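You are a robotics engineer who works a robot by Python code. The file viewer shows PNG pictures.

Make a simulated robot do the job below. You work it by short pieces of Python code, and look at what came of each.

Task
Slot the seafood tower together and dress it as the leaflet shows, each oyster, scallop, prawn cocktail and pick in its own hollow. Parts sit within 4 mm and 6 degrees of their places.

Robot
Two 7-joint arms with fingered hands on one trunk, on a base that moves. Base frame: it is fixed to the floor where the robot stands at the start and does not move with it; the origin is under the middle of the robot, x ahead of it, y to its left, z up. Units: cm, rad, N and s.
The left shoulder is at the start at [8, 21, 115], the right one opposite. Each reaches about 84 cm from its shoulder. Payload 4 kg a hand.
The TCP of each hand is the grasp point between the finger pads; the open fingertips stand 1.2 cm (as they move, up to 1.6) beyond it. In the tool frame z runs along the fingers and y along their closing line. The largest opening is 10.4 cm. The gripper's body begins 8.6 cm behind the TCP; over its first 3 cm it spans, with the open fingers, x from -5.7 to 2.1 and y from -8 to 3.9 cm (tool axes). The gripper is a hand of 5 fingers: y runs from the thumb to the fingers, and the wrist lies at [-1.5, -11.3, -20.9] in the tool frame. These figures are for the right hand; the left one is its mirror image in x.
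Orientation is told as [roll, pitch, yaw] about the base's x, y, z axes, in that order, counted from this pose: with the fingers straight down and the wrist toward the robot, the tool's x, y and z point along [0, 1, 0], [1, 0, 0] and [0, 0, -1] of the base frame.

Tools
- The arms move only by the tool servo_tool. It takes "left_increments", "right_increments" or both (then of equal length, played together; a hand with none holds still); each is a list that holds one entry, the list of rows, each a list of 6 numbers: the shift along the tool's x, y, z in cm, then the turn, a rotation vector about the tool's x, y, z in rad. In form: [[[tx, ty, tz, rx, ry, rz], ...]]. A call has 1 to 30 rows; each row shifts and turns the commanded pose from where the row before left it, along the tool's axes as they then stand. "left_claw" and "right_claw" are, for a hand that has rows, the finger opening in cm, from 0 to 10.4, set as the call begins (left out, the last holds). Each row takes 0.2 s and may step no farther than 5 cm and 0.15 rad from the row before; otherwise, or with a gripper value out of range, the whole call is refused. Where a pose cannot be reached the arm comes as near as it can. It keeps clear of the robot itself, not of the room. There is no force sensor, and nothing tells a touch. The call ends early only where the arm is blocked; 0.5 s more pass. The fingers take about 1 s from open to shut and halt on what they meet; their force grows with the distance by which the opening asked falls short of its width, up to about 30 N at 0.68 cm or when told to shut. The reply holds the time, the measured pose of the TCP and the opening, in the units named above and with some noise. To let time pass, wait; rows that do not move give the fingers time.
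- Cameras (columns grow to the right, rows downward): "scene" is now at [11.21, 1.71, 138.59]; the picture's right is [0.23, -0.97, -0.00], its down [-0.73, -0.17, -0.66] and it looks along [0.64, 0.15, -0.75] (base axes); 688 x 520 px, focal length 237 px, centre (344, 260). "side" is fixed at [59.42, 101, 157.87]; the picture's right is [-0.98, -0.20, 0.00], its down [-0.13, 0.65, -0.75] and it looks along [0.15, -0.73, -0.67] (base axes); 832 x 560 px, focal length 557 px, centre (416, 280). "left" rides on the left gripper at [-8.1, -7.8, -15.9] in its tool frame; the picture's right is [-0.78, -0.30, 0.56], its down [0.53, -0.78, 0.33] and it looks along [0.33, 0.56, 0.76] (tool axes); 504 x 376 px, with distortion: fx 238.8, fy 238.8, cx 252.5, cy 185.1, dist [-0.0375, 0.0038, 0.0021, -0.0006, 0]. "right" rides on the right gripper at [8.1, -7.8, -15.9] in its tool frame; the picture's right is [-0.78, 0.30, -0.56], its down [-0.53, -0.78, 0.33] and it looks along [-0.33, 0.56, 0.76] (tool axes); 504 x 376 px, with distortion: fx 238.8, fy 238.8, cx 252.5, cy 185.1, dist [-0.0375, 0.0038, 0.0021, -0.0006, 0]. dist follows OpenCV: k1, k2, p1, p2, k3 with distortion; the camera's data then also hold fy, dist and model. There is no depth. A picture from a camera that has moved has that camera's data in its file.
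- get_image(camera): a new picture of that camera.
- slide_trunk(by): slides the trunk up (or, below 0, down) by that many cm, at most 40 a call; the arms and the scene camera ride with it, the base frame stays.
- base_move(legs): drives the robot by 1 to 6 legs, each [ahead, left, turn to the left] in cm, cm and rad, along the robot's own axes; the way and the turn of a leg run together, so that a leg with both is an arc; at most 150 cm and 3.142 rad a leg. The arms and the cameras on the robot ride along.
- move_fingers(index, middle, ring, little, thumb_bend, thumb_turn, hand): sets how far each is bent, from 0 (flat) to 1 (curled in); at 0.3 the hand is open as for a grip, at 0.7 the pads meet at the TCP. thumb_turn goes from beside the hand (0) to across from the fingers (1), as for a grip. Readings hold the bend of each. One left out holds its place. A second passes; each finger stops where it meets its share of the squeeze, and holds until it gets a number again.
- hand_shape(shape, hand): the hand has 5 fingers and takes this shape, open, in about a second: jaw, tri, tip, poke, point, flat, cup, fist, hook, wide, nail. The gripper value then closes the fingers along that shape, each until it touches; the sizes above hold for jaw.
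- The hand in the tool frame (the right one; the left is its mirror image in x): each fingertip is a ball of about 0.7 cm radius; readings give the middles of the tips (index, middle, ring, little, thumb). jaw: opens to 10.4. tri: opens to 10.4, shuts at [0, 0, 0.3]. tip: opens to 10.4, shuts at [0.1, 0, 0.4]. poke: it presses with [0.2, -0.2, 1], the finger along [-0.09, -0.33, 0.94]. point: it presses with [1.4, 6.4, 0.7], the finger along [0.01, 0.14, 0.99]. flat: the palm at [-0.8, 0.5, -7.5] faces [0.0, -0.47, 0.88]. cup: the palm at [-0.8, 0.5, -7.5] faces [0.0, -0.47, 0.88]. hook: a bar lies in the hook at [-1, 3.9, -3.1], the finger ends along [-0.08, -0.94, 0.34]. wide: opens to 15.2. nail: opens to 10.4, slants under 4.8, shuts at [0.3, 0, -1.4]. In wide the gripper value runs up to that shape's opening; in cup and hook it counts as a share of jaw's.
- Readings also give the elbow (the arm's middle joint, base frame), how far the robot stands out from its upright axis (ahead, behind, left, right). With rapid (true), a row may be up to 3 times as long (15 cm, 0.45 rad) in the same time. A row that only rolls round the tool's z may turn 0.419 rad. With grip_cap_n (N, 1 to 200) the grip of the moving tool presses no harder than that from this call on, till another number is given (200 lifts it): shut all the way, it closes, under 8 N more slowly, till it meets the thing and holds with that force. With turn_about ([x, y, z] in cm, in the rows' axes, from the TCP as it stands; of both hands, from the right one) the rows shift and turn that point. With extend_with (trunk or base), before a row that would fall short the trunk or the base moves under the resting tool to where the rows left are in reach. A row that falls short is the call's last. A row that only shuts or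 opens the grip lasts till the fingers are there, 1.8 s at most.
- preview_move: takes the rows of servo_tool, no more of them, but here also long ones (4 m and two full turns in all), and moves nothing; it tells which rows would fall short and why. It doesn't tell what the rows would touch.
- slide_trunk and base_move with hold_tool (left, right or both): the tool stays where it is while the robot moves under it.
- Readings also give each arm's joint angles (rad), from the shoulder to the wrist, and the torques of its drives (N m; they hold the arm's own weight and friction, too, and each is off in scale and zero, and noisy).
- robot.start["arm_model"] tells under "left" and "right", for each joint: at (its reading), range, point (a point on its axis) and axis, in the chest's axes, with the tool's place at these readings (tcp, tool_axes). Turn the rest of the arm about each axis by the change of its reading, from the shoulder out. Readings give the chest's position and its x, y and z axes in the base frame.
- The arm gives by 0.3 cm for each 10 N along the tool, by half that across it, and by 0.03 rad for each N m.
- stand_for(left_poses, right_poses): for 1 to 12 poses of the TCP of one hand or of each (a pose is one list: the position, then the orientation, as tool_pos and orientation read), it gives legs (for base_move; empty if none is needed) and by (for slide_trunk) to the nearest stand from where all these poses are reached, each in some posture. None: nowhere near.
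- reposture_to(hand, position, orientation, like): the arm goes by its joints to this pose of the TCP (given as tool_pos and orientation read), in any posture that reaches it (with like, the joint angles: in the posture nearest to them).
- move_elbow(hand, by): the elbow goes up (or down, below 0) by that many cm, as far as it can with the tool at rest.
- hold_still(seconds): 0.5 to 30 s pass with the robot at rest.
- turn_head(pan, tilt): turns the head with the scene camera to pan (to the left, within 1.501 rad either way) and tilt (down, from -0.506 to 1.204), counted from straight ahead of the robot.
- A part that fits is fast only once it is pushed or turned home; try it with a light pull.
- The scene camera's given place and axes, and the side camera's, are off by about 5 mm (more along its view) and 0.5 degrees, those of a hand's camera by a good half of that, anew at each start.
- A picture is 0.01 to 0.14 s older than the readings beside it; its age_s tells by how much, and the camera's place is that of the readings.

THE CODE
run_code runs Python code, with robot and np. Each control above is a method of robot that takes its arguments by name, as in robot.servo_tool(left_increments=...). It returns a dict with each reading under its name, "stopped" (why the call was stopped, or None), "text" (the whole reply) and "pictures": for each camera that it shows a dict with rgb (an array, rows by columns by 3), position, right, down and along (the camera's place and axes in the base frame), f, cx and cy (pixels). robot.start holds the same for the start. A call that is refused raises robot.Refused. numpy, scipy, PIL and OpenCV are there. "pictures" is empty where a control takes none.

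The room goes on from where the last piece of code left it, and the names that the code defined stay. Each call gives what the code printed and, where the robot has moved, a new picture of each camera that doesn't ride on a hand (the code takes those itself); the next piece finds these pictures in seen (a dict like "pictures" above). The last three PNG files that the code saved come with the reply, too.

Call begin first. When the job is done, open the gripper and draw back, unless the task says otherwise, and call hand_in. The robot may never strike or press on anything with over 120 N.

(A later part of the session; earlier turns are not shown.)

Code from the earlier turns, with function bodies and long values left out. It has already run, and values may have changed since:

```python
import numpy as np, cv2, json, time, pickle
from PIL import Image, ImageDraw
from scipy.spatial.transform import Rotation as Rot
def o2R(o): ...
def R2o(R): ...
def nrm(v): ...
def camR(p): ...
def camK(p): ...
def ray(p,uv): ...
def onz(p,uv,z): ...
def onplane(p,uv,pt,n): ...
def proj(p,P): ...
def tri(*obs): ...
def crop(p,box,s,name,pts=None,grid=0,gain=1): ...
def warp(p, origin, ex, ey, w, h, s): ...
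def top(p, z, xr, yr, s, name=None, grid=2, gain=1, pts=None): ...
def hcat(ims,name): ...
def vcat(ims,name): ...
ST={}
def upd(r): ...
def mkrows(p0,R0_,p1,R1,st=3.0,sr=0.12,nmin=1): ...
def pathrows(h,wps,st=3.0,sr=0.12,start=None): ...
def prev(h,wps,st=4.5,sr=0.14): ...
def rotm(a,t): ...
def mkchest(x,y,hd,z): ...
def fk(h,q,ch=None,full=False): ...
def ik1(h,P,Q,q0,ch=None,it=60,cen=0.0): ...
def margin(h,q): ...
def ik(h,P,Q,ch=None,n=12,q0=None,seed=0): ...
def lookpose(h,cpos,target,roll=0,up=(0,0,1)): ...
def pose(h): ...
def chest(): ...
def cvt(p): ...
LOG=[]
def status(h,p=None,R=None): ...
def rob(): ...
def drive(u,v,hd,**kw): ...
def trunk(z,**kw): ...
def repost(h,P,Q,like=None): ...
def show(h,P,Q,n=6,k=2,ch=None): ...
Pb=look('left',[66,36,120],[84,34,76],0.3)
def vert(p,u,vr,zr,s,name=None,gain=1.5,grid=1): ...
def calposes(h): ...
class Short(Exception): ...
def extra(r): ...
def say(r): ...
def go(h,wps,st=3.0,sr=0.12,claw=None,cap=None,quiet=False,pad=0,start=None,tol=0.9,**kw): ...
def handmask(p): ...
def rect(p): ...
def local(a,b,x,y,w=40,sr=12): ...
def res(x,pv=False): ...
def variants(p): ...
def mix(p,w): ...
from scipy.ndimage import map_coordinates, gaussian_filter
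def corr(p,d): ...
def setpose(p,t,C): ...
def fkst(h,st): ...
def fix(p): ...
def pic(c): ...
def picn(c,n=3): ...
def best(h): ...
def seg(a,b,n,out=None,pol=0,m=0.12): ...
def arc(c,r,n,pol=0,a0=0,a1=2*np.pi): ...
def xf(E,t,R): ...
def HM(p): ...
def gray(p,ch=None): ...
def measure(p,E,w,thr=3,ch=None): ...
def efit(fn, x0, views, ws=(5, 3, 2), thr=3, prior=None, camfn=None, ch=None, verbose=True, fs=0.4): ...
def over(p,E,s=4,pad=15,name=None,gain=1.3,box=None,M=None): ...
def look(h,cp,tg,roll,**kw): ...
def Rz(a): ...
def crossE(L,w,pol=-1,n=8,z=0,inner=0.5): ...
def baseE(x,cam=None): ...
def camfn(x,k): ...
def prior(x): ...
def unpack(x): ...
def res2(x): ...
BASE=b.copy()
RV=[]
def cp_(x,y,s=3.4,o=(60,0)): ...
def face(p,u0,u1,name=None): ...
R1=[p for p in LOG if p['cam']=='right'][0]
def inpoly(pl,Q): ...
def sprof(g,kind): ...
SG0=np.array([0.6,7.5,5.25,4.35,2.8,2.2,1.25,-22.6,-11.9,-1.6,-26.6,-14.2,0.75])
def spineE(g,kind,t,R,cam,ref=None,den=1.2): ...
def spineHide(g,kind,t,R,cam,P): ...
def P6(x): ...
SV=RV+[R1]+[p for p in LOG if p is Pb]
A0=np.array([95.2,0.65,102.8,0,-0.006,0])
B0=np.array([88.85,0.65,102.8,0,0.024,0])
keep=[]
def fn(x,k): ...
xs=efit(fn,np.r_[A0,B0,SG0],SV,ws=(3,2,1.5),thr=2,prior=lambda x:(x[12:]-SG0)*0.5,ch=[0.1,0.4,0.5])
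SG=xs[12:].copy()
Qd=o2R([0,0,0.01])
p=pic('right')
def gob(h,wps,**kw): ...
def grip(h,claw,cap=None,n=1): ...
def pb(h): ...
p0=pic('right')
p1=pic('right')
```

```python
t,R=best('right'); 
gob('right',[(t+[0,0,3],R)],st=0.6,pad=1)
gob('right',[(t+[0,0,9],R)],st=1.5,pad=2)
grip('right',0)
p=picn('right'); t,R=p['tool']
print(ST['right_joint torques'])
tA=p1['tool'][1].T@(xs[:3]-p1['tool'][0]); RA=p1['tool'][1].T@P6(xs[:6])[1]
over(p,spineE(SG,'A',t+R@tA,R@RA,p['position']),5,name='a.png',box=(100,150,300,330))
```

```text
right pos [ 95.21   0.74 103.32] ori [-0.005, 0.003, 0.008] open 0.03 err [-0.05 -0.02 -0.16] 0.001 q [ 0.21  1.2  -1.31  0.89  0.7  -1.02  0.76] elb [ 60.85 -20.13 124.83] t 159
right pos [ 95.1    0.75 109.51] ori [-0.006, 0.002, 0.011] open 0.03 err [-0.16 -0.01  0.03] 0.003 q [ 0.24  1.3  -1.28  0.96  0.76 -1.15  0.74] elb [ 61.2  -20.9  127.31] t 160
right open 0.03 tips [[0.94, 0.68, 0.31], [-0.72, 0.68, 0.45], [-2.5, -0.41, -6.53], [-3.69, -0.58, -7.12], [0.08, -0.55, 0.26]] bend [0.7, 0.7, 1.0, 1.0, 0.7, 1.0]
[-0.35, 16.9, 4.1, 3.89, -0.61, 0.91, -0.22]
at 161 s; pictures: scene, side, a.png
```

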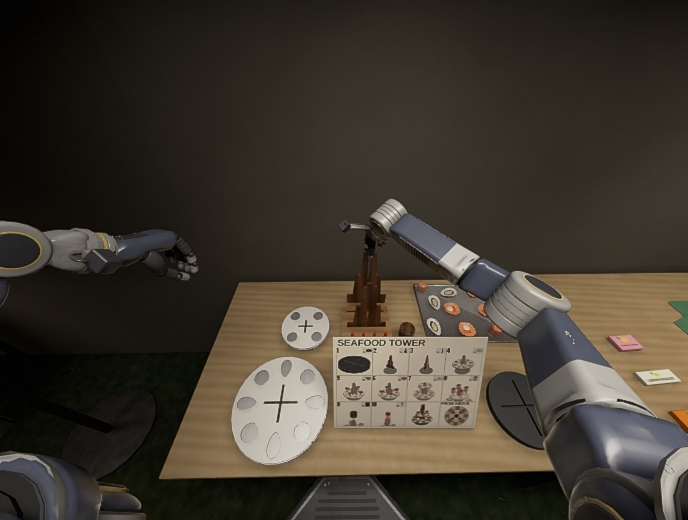

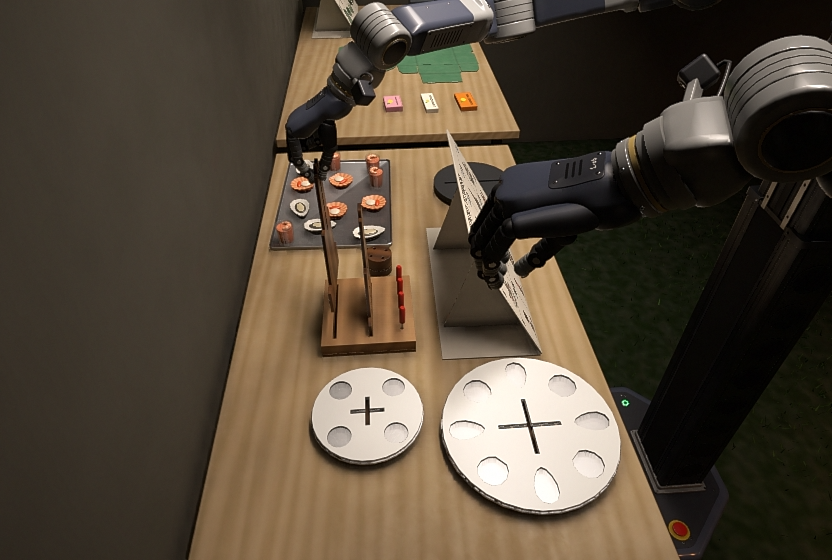

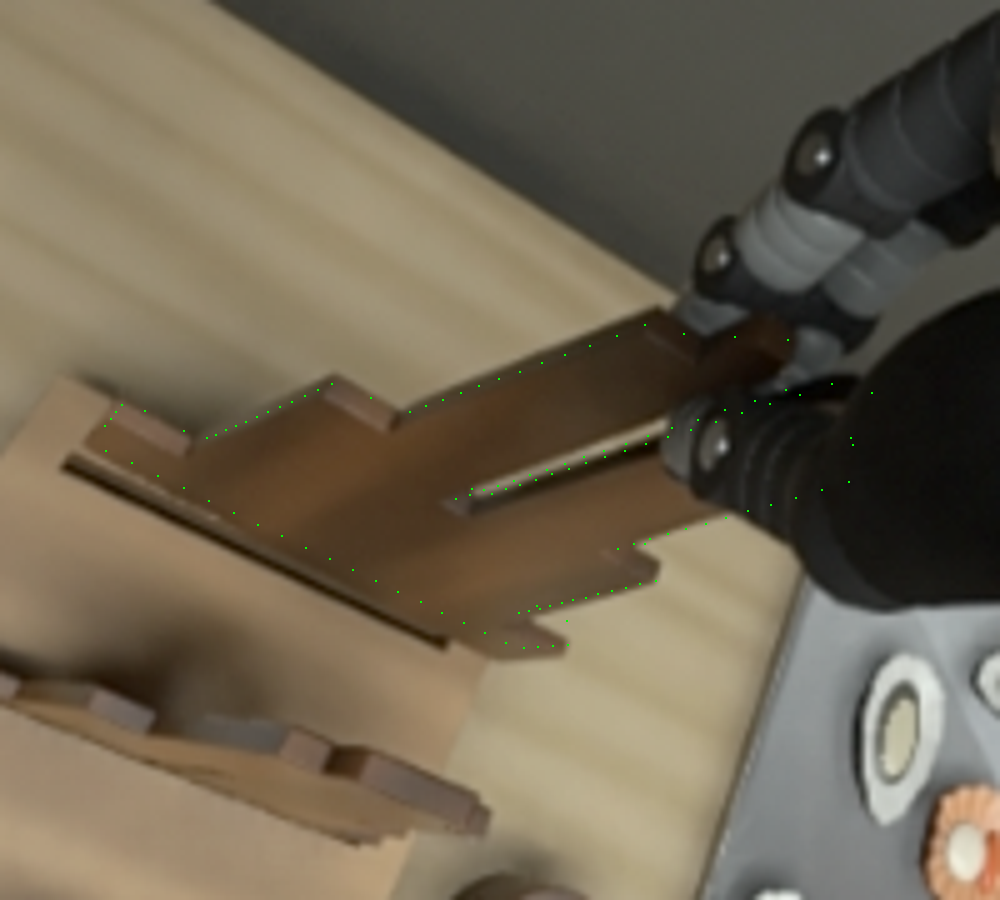

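```python
gob('right',[([95,0.7,115],None)],st=2)
drive(26,-38,0.0)
status('right')
drive(8,-38,0.0)
Qa=o2R([0,0,BASE[3]])
gob('right',[([60.55,-46.76,112],Qa),([60.55,-46.76,106],Qa)],st=2,pad=2)
p=picn('right'); t,R=p['tool']
over(p,np.vstack([spineE(SG,'A',t+R@tA,R@RA,p['position']),baseE(BASE,p['position'])]),5,name='a.png',box=(80,150,300,350),gain=1.6)
status('left')
for P,o in (([46,-33,92],[-0.3,-0.5,-0.6]),([44,-38,88],[-0.3,-0.6,-0.3])):
    show('left',np.array(P,float),o2R(o),n=1)
```

```text
right pos [ 95.09   0.63 115.05] ori [-0.004, 0.001, 0.01] open 0.03 err [ 0.09 -0.07  0.05] 0.001 q [ 0.24  1.4  -1.24  0.99  0.82 -1.25  0.72] elb [ 61.97 -21.21 130.1 ] t 162
robot [ 25.89 -38.58   0.01 136.09]
right pos [ 94.86 -46.3  115.05] ori [-0.007, 0.003, 0.009] open 0.03 q [ 0.24  1.4  -1.24  0.99  0.82 -1.25  0.72] elb [ 61.75 -68.76 130.29] t 165
robot [  7.71 -38.25   0.01 135.99]
right pos [ 60.66 -46.67 105.78] ori [-0.005, 0.005, 0.025] open 0.03 err [ 0.11  0.09 -0.22] 0.007 q [ 0.58  1.09 -1.49  1.71  0.54 -1.39  1.07] elb [ 36.8  -75.43 122.27] t 170
left pos [ 54.73  -4.33 124.52] ori [-0.098, -0.202, -0.305] open 0.41 q [ 1.53  1.42 -1.2   1.82  1.65 -1.12 -0.04] elb [ 14.5   12.19 130.95] t 170
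[ 46. -33.  92.] [-0.3 -0.5 -0.6] m0.14 q[ 1.36  0.85 -2.43  1.66  1.    0.15 -0.08] e[ 19.05   6.13 117.45]*
[ 44. -38.  88.] [-0.3 -0.6 -0.3]
at 170 s; pictures: scene, side, a.png
```

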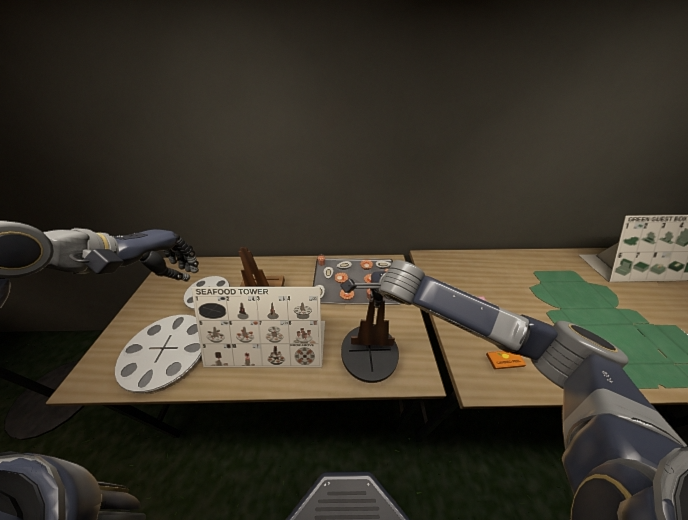

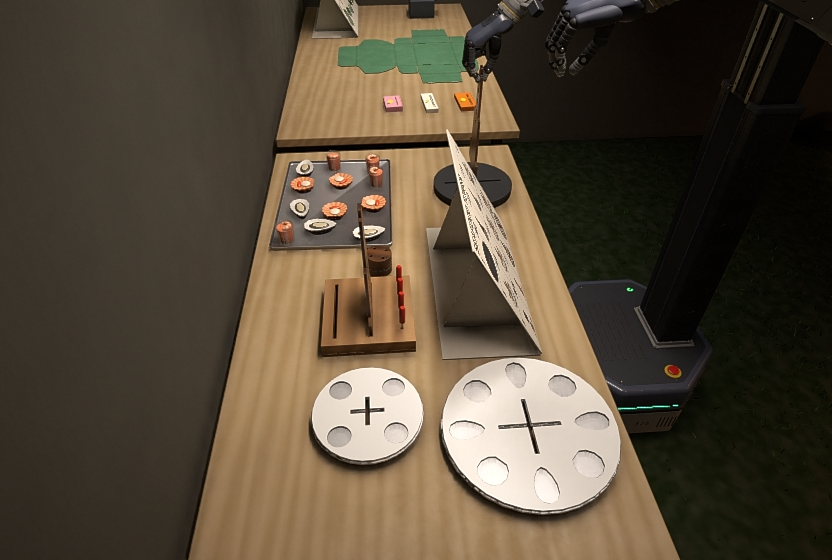

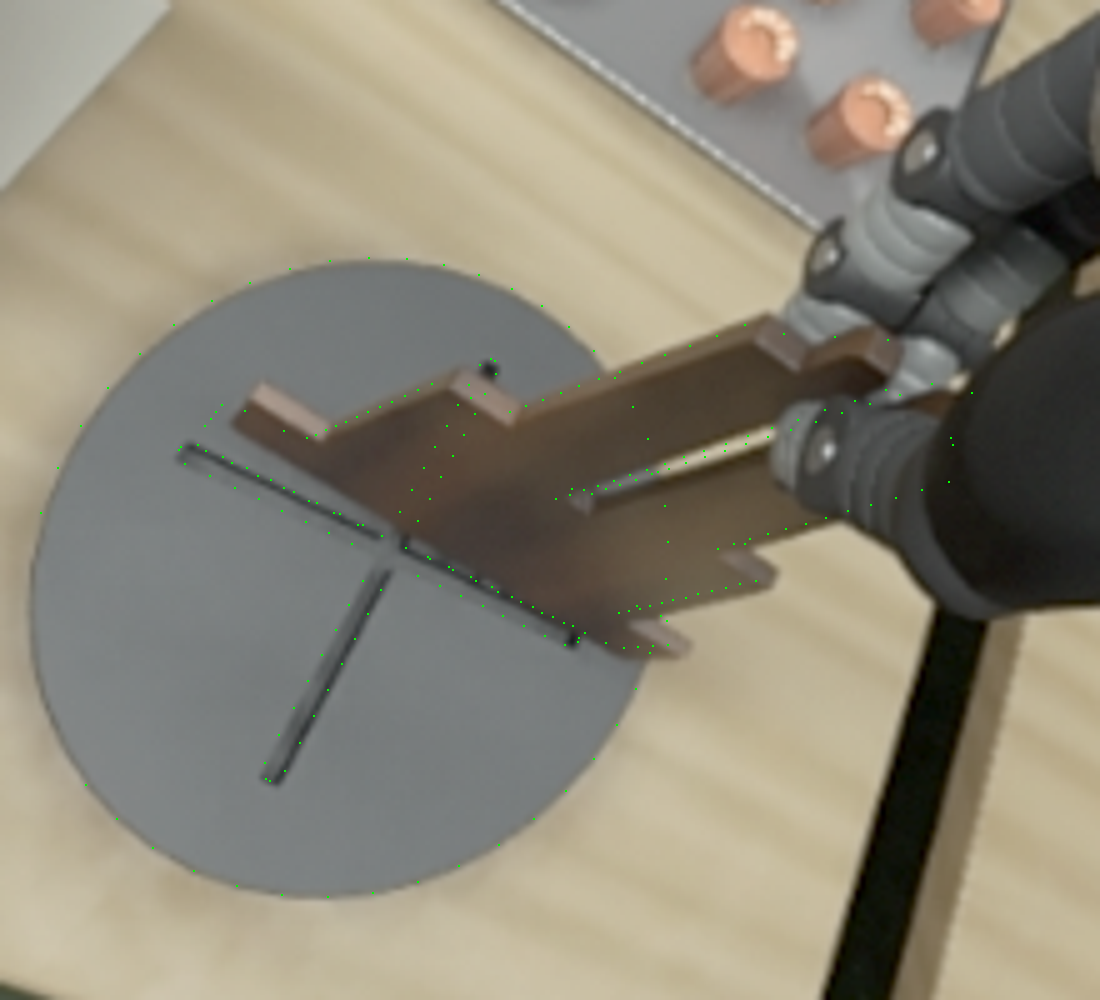

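```python
trunk(124,hold_tool='right'); status('right')
for cp,tg,roll in (([33,-34,98],[60,-38,80],0.6),([36,-28,100],[60,-38,80],0.6),([36,-28,100],[60,-38,80],0.3),([40,-24,104],[62,-39,82],0.3)):
    P,Q=lookpose('left',np.array(cp,float),np.array(tg,float),roll); show('left',P,Q,n=1)
```

```text
robot [  7.89 -38.3    0.01 123.87]
right pos [ 60.62 -46.69 105.98] ori [-0.004, 0.003, 0.025] open 0.03 q [ 0.51  1.33 -1.24  1.75  0.81 -1.62  1.02] elb [ 40.18 -74.98 115.89] t 172
[ 47.41 -34.31  84.91] [-0.2  -0.38 -0.36] m0.22 q[ 1.2   0.84 -2.35  1.95 -0.43 -0.66  1.47] e[ 22.43   5.11 104.84]*
[ 48.99 -31.45  85.9 ] [-0.22 -0.31 -0.6 ] m0.47 q[ 1.36  0.83 -2.1   1.89  0.71 -0.46  0.24] e[ 18.51   5.43 104.21]*
[ 48.38 -32.27  85.59] [-0.47 -0.33 -0.34] m0.33 q[ 1.42  0.83 -2.23  1.87  0.44 -0.27  0.73] e[ 17.14   5.82 104.49]*
[ 50.84 -30.39  89.14] [-0.46 -0.29 -0.54] m0.49 q[ 1.38  0.73 -1.83  1.79  1.33 -0.68 -0.23] e[ 17.29   3.2  101.76]*
at 172 s; pictures: scene, side
```

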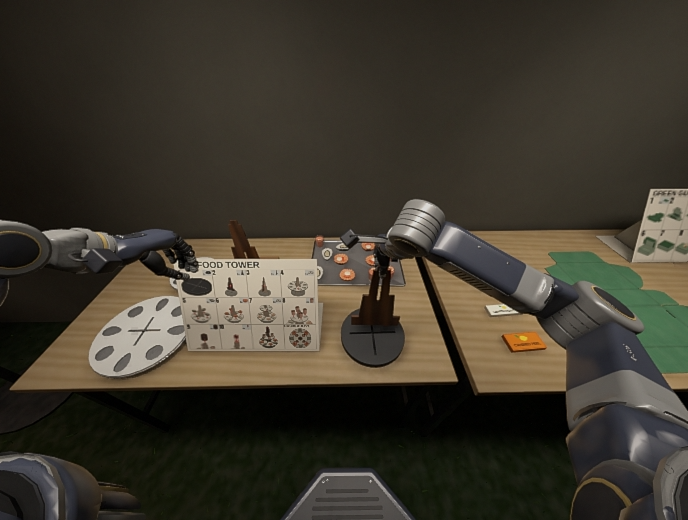

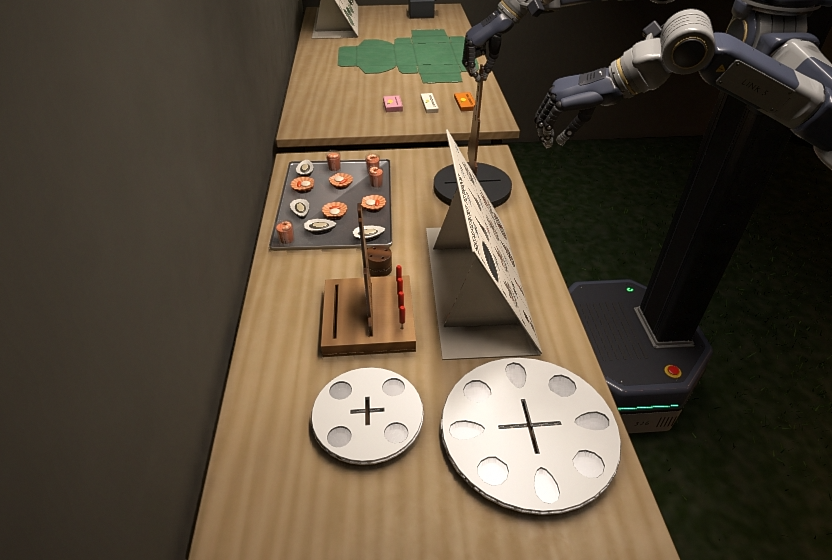

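```python
P,Q=lookpose('left',np.array([35,-29,99.]),np.array([60,-38,83.]),0.5)
go('left',[([48,-20,104],o2R([-0.2,-0.3,-0.5])),(P,Q)],pad=2)
pl_=picn('left'); pr=picn('right'); ps=picn('scene')
t,R=pr['tool']
over(pl_,np.vstack([spineE(SG,'A',t+R@tA,R@RA,pl_['position']),baseE(BASE,pl_['position'])]),3.3,name='a.png',gain=1.8,box=(180,0,480,330))
```

```text
left pos [ 49.25 -32.58  86.31] ori [-0.282, -0.433, -0.473] open 0.41 err [-0.12  0.01 -0.05] 0.004 q [ 1.65  0.63 -2.23  1.89  0.7  -0.38  0.04] elb [ 12.4    1.04 100.69] t 176
at 176 s; pictures: scene, side, a.png
```

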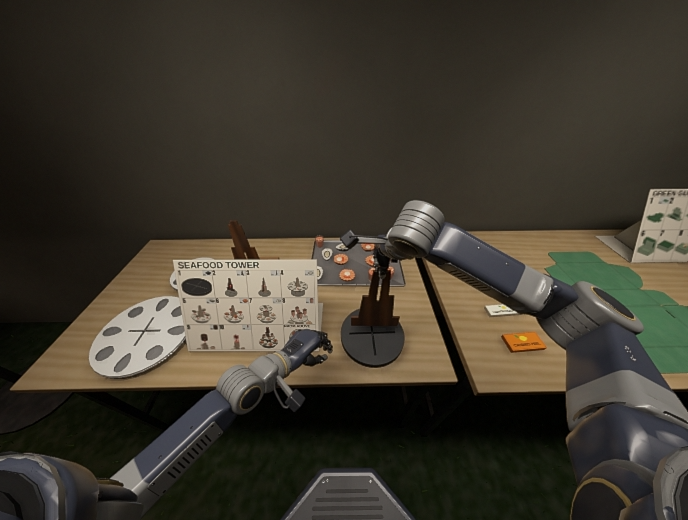

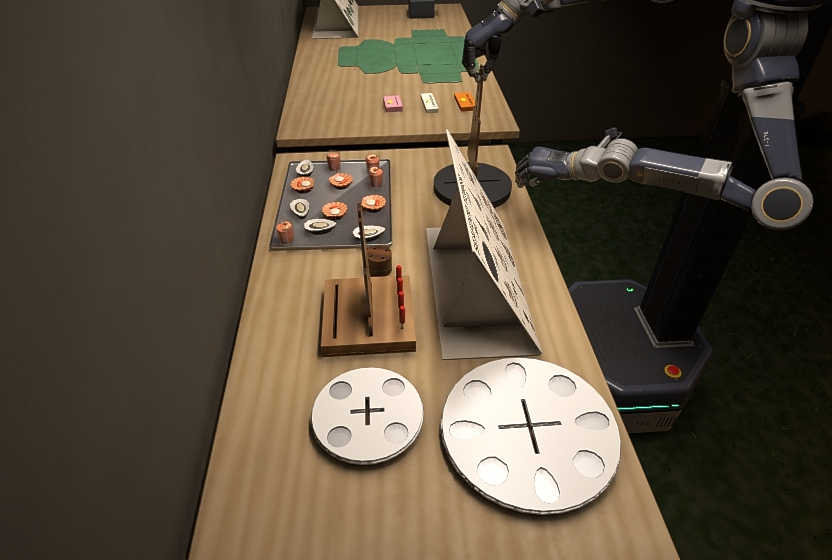

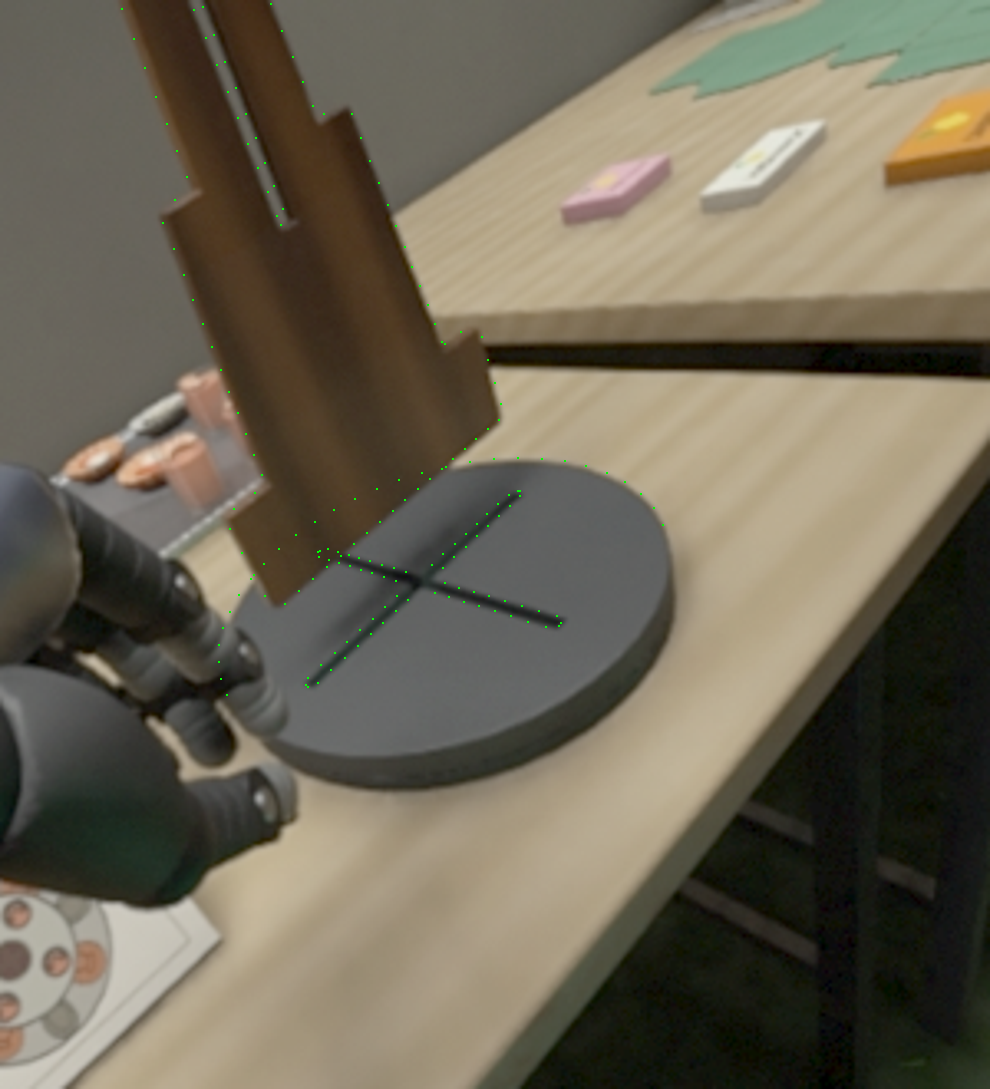

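```python
open('/workdir/s.py','a').write('''
def fitspine(kind,t0,R0_,views,others=(),geom=False,ws=(6,3,2,1.5),zmin=77.6,name='a.png',s=4):
    x0=np.r_[t0,Rot.from_matrix(R0_).as_rotvec()]; n=len(views); ref=(t0,R0_); keep=[]
    def allE(x,k):
        c=views[k]['position']; g=SG+np.r_[np.zeros(7),x[-2],0,0,x[-1],0,0] 
        return np.vstack([spineE(g,kind,*P6(x[:6]),c,ref),baseE(BASE,c)]+[spineE(SG,kk,tt,RR,c) for kk,tt,RR in others])
    x0=np.r_[x0,np.zeros(6*n+2)]
    for k,p in enumerate(views):
        c=p['position']; E=allE(x0,k); n0=len(spineE(SG,kind,t0,R0_,c)); nb=len(baseE(BASE,c)); ok=np.ones(len(E),bool)
        ok[:n0]=E[:n0,2]>zmin; ok[n0+nb:]=E[n0+nb:,2]>77.6
        ok[n0:]&=~spineHide(SG,kind,t0,R0_,c,E[n0:,:3])
        for kk,tt,RR in others: ok[:n0+nb]&=~spineHide(SG,kk,tt,RR,c,E[:n0+nb,:3])
        keep.append(ok)
    cf=lambda x,k:corr(views[k],x[6+6*k:12+6*k])
    sig=np.array([([.05]*3+[.001]*3) if p['cam'] in('left','right') else ([.3]*3+[.005]*3) for p in views]).ravel()
    pri=lambda x:np.r_[x[6:-2]/sig*0.3,x[-2:]*(0.3 if geom else 300)]
    x=efit(lambda x,k:allE(x,k)[keep[k]],x0,views,ws=ws,thr=2,prior=pri,camfn=cf)
    t,R=P6(x[:6]); bot=t+R[:,2]*(SG[10]+x[-1])
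    print('top',t,'bottom',bot,'rot',np.round(Rot.from_matrix(R).as_euler('xyz'),4).tolist(),'geom',x[-2:])
    if name: hcat([over(cf(x,k),allE(x,k)[keep[k]],s if views[k]['cam']!='left' else s*0.7,gain=1.7,pad=6) for k in range(min(n,2))],name)
    fitspine.x=x
    return t,R
''')
exec(open('/workdir/s.py').read())
tS,RS=fitspine('A',t+R@tA+[-0.1,0,0],R@RA@rotm([0,1,0],-0.03),[pr,pl_,ps],geom=True,ws=(8,5,3,2,1.5))
print(fitspine.x[6:-2].reshape(-1,6)*[1,1,1,1e3,1e3,1e3])
```

```text
fit n [186, 157, 193] mad [0.17 0.17 0.17]
top [ 60.38 -46.72 108.3 ] bottom [ 60.56 -46.84  81.6 ] rot [-0.0045, -0.0068, 0.0049] geom [ 0.19 -0.1 ]
[[ 0.04 -0.01  0.06  0.42  0.76  4.31]
 [-0.08  0.   -0.14  0.85 -0.11 -0.74]
 [-1.32  0.65 -0.5  11.32 11.86 -2.55]]
at 176 s; pictures: a.png
```

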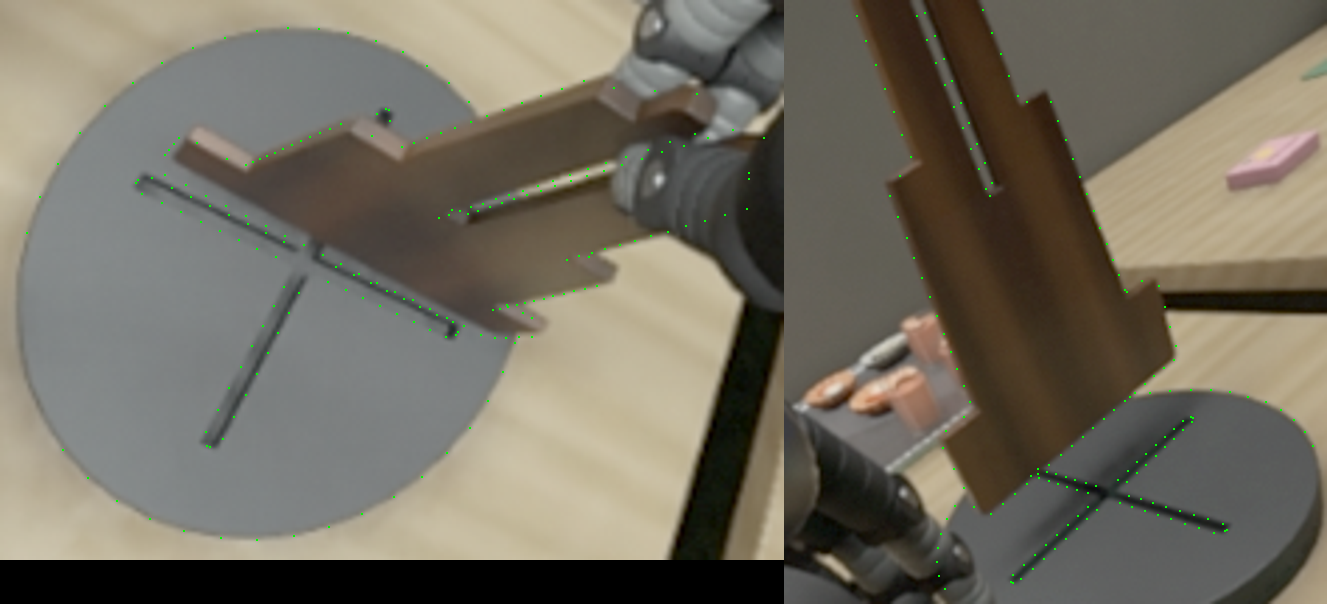

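```python
SG[7]=-21.9; SG[10]=-26.7
open('/workdir/v.py','a').write('''
def mvobj(h,S,Gs,**kw):
    # move the held thing from pose S through the poses Gs
    t,R=best(h); w=[]
    for G in Gs:
        D=G[1]@S[1].T; w.append((G[0]+D@(t-S[0]),D@R))
    return go(h,w,start=(t,R),**kw)
''')
exec(open('/workdir/v.py').read())
RG=Rz(BASE[3]); tG=np.array([BASE[0],BASE[1],BASE[2]+26.7+0.6])
mvobj('right',(tS,RS),[(tG,RG)],st=0.8,pad=3)
pl_=picn('left'); pr=picn('right')
tS,RS=fitspine('A',tG,RG,[pr,pl_],ws=(4,2,1.5),s=6); print(BASE[:4]); pb('right'); print(ST['right_joint torques'])
```

```text
right pos [ 60.83 -46.81 102.27] ori [0.005, 0.008, 0.042] open 0.03 err [ 0.05 -0.01 -0.01] 0.006 q [ 0.54  1.25 -1.31  1.75  0.73 -1.54  1.01] elb [ 38.9  -75.53 114.  ] t 178
fit n [162, 150] mad [0.12 0.22]
top [ 60.32 -46.69 103.41] bottom [ 61.17 -47.14  76.73] rot [-0.0168, -0.0318, -0.0003] geom [ 0. -0.]
[ 60.55 -46.76  77.33   0.03]
right best [ 60.86 -46.81 102.29] [0.0043, 0.0078, 0.0422]
[-0.54, 12.09, 5.01, 1.88, -0.96, 0.76, -0.22]
at 178 s; pictures: scene, side, a.png
```

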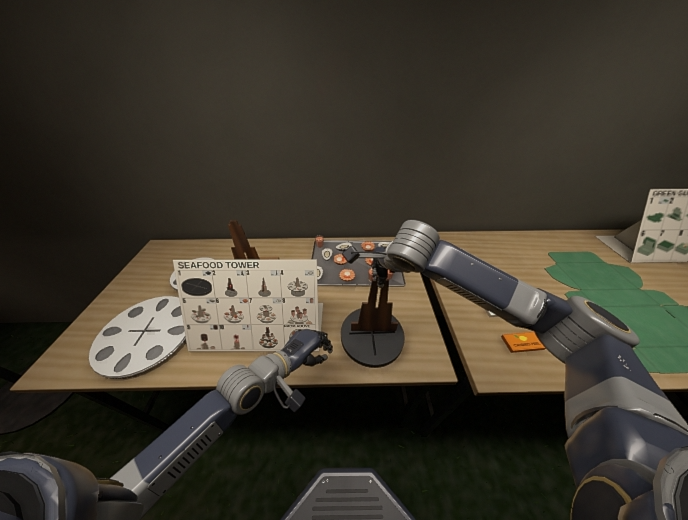

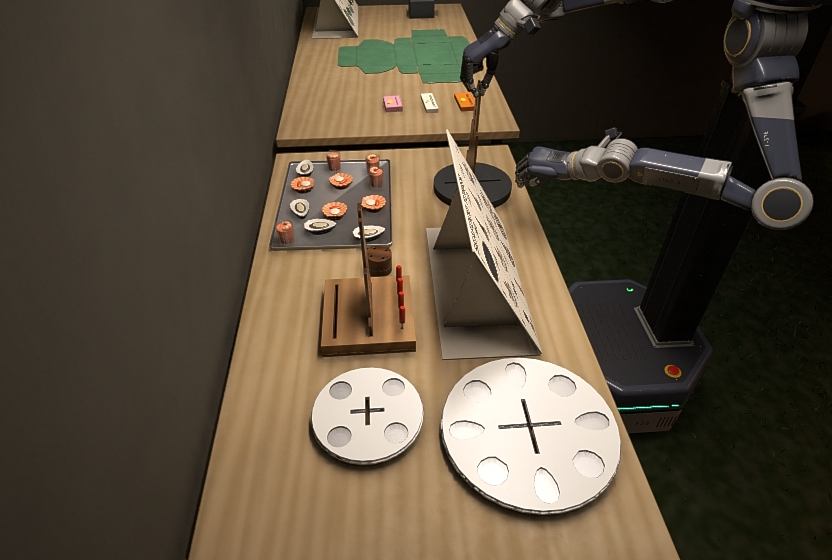

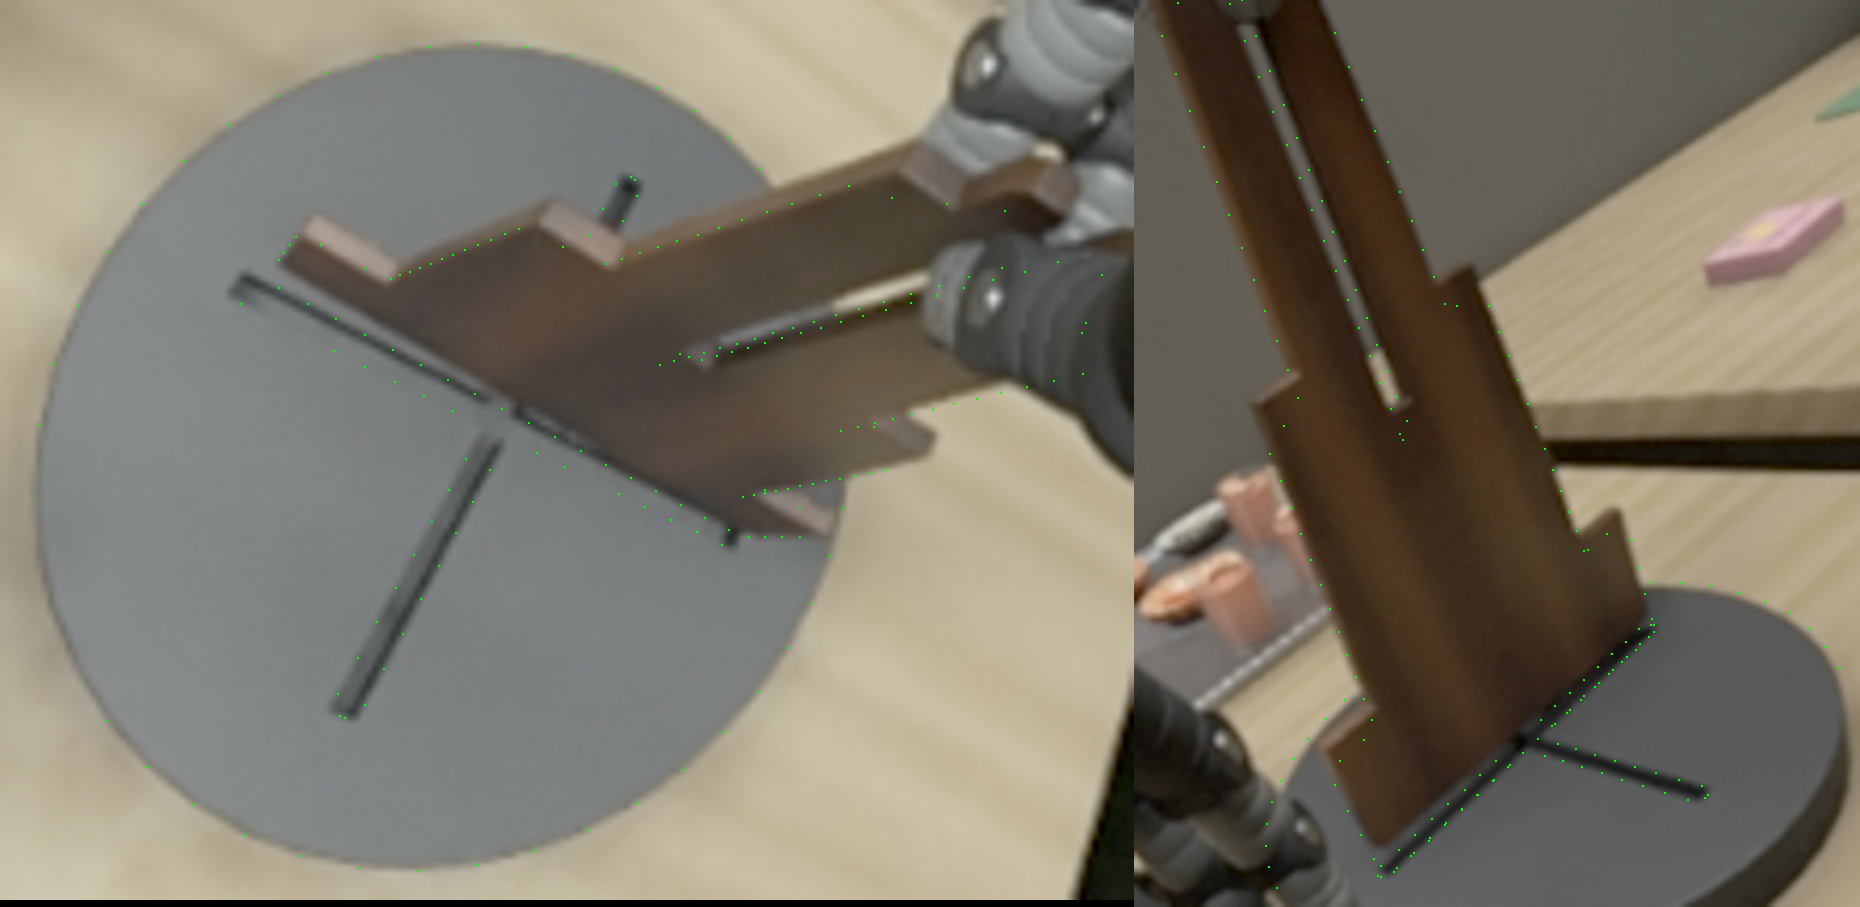

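```python
seq=[]
for i in range(4):
    say(robot.hold_still(seconds=0.5)); seq.append((pic('right'),pic('left')))
for i in range(1,4):
    print([np.abs(seq[i][j]['rgb'].astype(int)-seq[0][j]['rgb']).max() for j in (0,1)],np.abs(seq[i][0]['rgb'].astype(int)-pr['rgb']).max())
pr=picn('right');pl_=picn('left')
crop(pr,(105,205,235,300),9,'a.png',gain=1.7,grid=10)
crop(pl_,(235,100,365,245),7,'b.png',gain=2,grid=10)
print(ST['right_fingertips'])
```

```text
[np.int64(58), np.int64(33)] 68
[np.int64(40), np.int64(34)] 69
[np.int64(41), np.int64(39)] 70
[[0.98, 0.66, 0.29], [-0.99, 0.54, 0.25], [-2.5, -0.41, -6.53], [-3.69, -0.58, -7.12], [-0.09, -0.67, 0.27]]
at 180 s; pictures: scene, side, a.png, b.png
```

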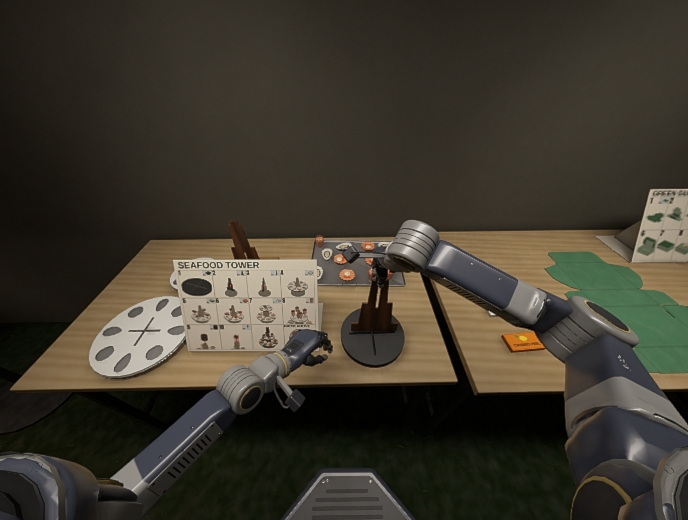

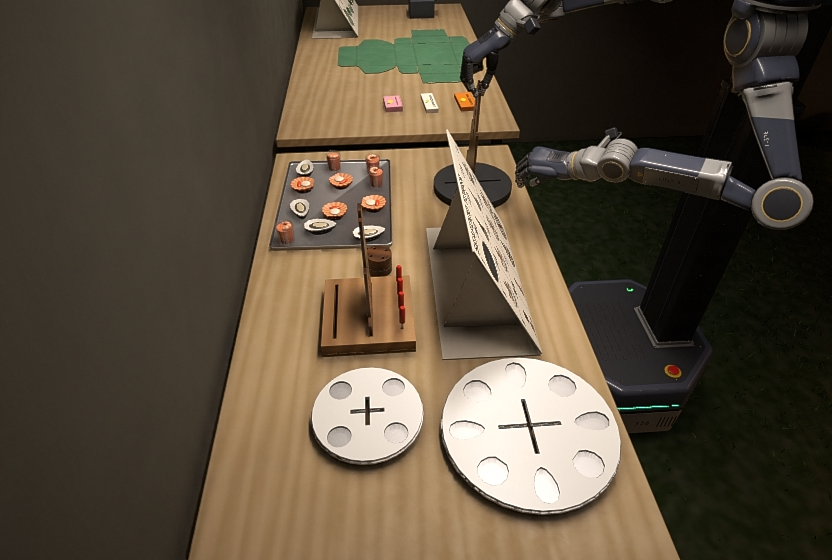

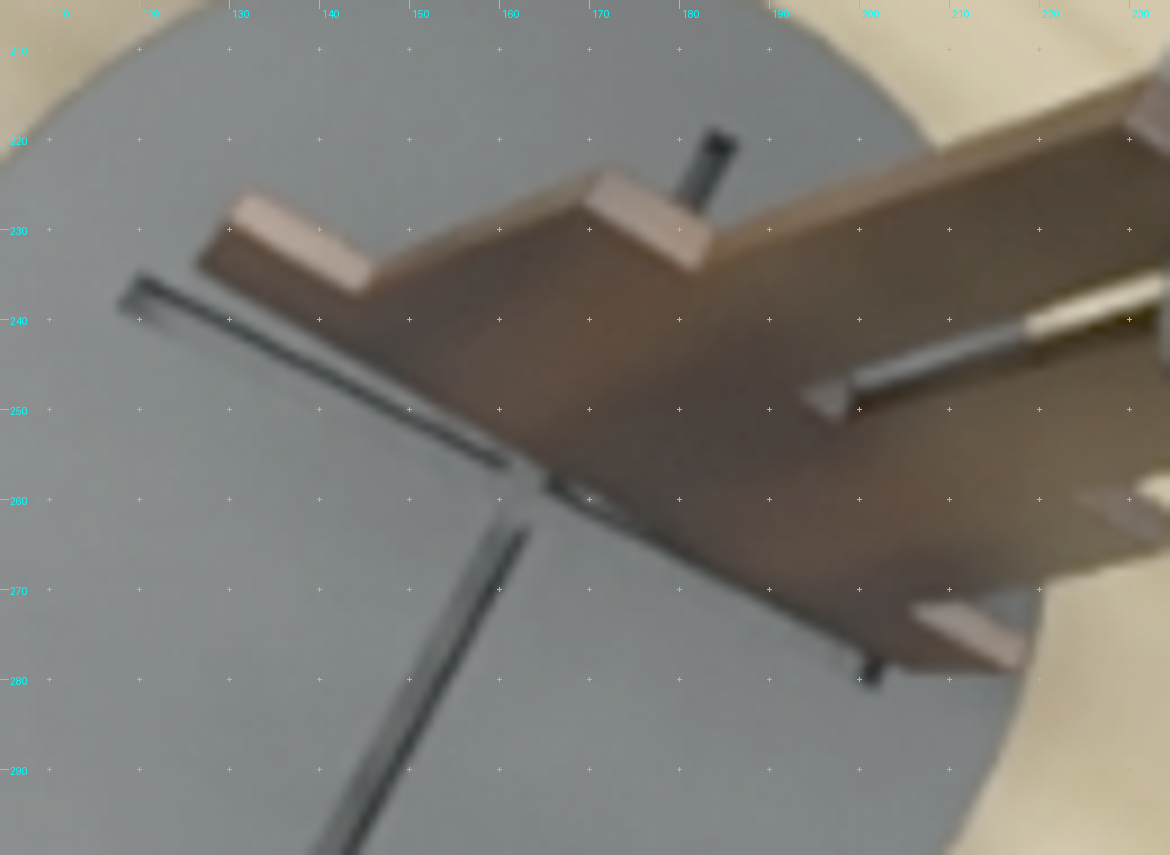

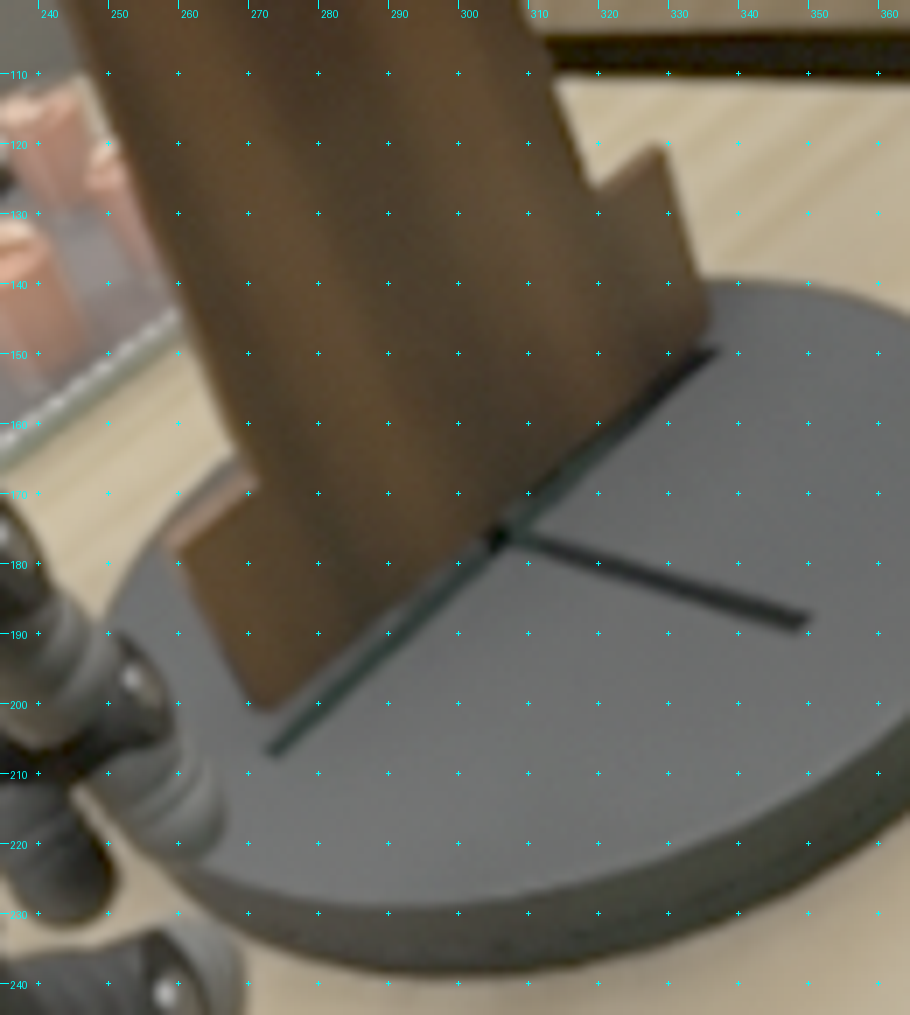

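```python
for n,a,b in (('BL',(126.3,233.8),(271.5,201.5)),('BR',(205,279),(336.5,146)),('TL',(130,228.3),(260,178.5)),('TR',(217.5,279),(329.5,121)),('inL',(144.3,237.2),(271.5,168.8)),('grooveL',(119,237),(273.3,207)),('grooveR',(202,279),(336.5,149.5))):
    print(n,*tri((pr,a),(pl_,b)))
print(pr['position'],pl_['position'])
hcat([crop(s[0],(115,215,225,290),4,None,gain=1.7) for s in seq[:3]],'a.png')
print(BASE[:2]+7.66*RG[:2,1],BASE[:2]-7.66*RG[:2,1])
```

```text
BL [ 61.12 -39.77  77.66] [0.01 0.01]
BR [ 60.81 -54.61  77.7 ] [0.02 0.02]
TL [ 61.04 -39.72  82.16] [0.06 0.06]
TR [ 60.8  -54.68  82.39] [0.07 0.07]
inL [ 60.94 -41.96  82.24] [0.01 0.01]
grooveL [ 60.24 -39.21  77.39] [0.03 0.03]
grooveR [ 60.67 -54.28  77.25] [0.02 0.02]
[ 52.81 -39.   118.66] [ 34.63 -28.99  99.  ]
[ 60.36 -39.1 ] [ 60.75 -54.42]
at 180 s; pictures: a.png
```

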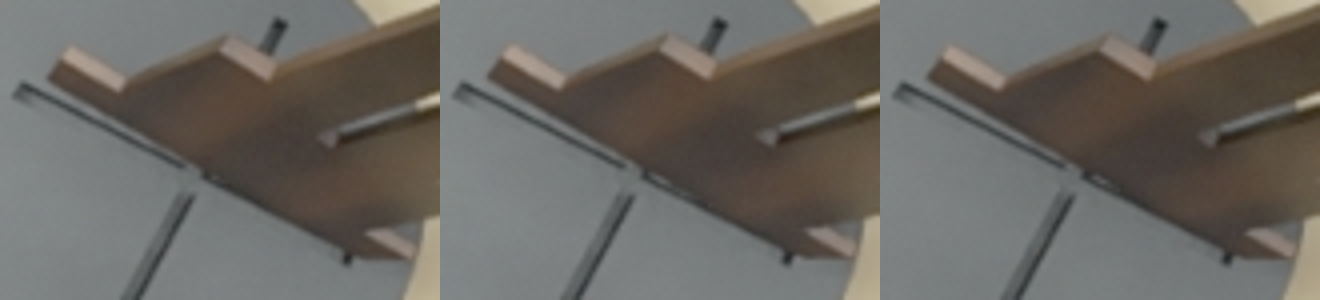

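```python
open('/workdir/s.py','a').write('''
def gray(p,ch=None):
    a=p['rgb'].astype(float)
    if isinstance(ch,str):
        a=gaussian_filter(a,(0.7,0.7,0))
        if ch=='rg': return 700*(a[...,0]-a[...,1])/(a.sum(2)+20)
        if ch=='rb': return 400*(a[...,0]-a[...,2])/(a.sum(2)+20)
    a=a@(np.array([.3,.5,.2]) if ch is None else np.array(ch,float)); return gaussian_filter(a,0.5)
def coarsespine(kind,t0,R0_,views,zmin=77.4,hide=()):
    x0=np.r_[t0,Rot.from_matrix(R0_).as_rotvec()]; ref=(t0,R0_); keep=[]
    for p in views:
        E=spineE(SG,kind,t0,R0_,p['position']); ok=E[:,2]>zmin
        for kk,tt,RR in hide: ok&=~spineHide(SG,kk,tt,RR,p['position'],E[:,:3])
        keep.append(ok)
    def fn(x,k):
        E=spineE(SG,kind,*P6(x),views[k]['position'],ref)[keep[k]]; E[:,9]=-1; return E
    x=efit(fn,x0,views,ws=(9,6,4,3),thr=3,ch='rg',fs=1.0); t,R=P6(x)
    print('coarse top',t,'bottom',t+R[:,2]*SG[10],np.round(Rot.from_matrix(R).as_euler('xyz'),4).tolist()); return t,R
''')
exec(open('/workdir/s.py').read())
tc,Rc=coarsespine('A',tG,RG,[pr,pl_])
tS,RS=fitspine('A',tc,Rc,[pr,pl_],ws=(2,1.5,1.2),s=7,zmin=77.2,geom=True)
Image.fromarray(np.clip(gray(pr,'rg')*3+60,0,255).astype(np.uint8)).crop((80,180,280,330)).resize((800,600)).save('b.png')
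```

```text
fit n [93, 99] mad [0.38 0.83]
coarse top [ 60.47 -46.71 104.04] bottom [ 61.32 -47.27  77.36] [-0.0206, -0.032, -0.0166]
fit n [179, 151] mad [0.13 0.15]
top [ 60.39 -46.56 104.18] bottom [ 61.28 -47.19  77.59] rot [-0.0228, -0.0342, -0.0235] geom [0.22 0.08]
at 180 s; pictures: b.png
```

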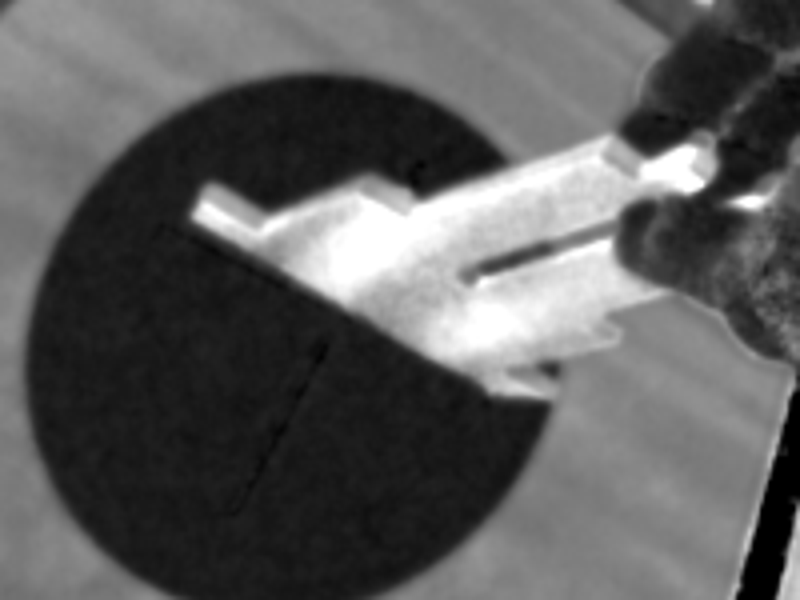

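```python
SG[7]=-21.75
tG=np.array([BASE[0],BASE[1],BASE[2]+26.7+0.8])
mvobj('right',(tS,RS),[(tS+[0,0,0.6],RS),(tG,RG)],st=0.3,sr=0.015,pad=4)
pl_=picn('left'); pr=picn('right')
tc,Rc=coarsespine('A',tG,RG,[pr,pl_])
tS,RS=fitspine('A',tc,Rc,[pr,pl_],ws=(2,1.5,1.2),s=5,zmin=77.2); print(BASE[:4]); pb('right'); print(ST['right_joint torques'],ST['right_fingertips'])
```

```text
right pos [ 60.97 -46.92 102.98] ori [0.031, 0.037, 0.093] open 0.03 err [-0.01  0.01  0.07] 0.004 q [ 0.56  1.26 -1.28  1.73  0.81 -1.51  0.94] elb [ 39.01 -75.64 114.33] t 183
fit n [90, 97] mad [0.27 0.7 ]
coarse top [ 60.97 -47.13 104.53] bottom [ 60.78 -46.81  77.83] [0.0125, 0.0069, 0.0266]
fit n [175, 142] mad [0.12 0.16]
top [ 60.48 -46.68 104.86] bottom [ 60.69 -46.63  78.16] rot [0.0019, -0.0078, 0.0226] geom [ 0. -0.]
[ 60.55 -46.76  77.33   0.03]
right best [ 60.97 -46.93 102.95] [0.0311, 0.0379, 0.0926]
[-0.4, 12.3, 5.09, 2.41, -0.74, 0.72, -0.21] [[0.91, 0.69, 0.23], [-0.97, 0.57, 0.26], [-2.5, -0.41, -6.53], [-3.69, -0.58, -7.12], [0.02, -0.72, 0.35]]
at 183 s; pictures: scene, side, a.png
```

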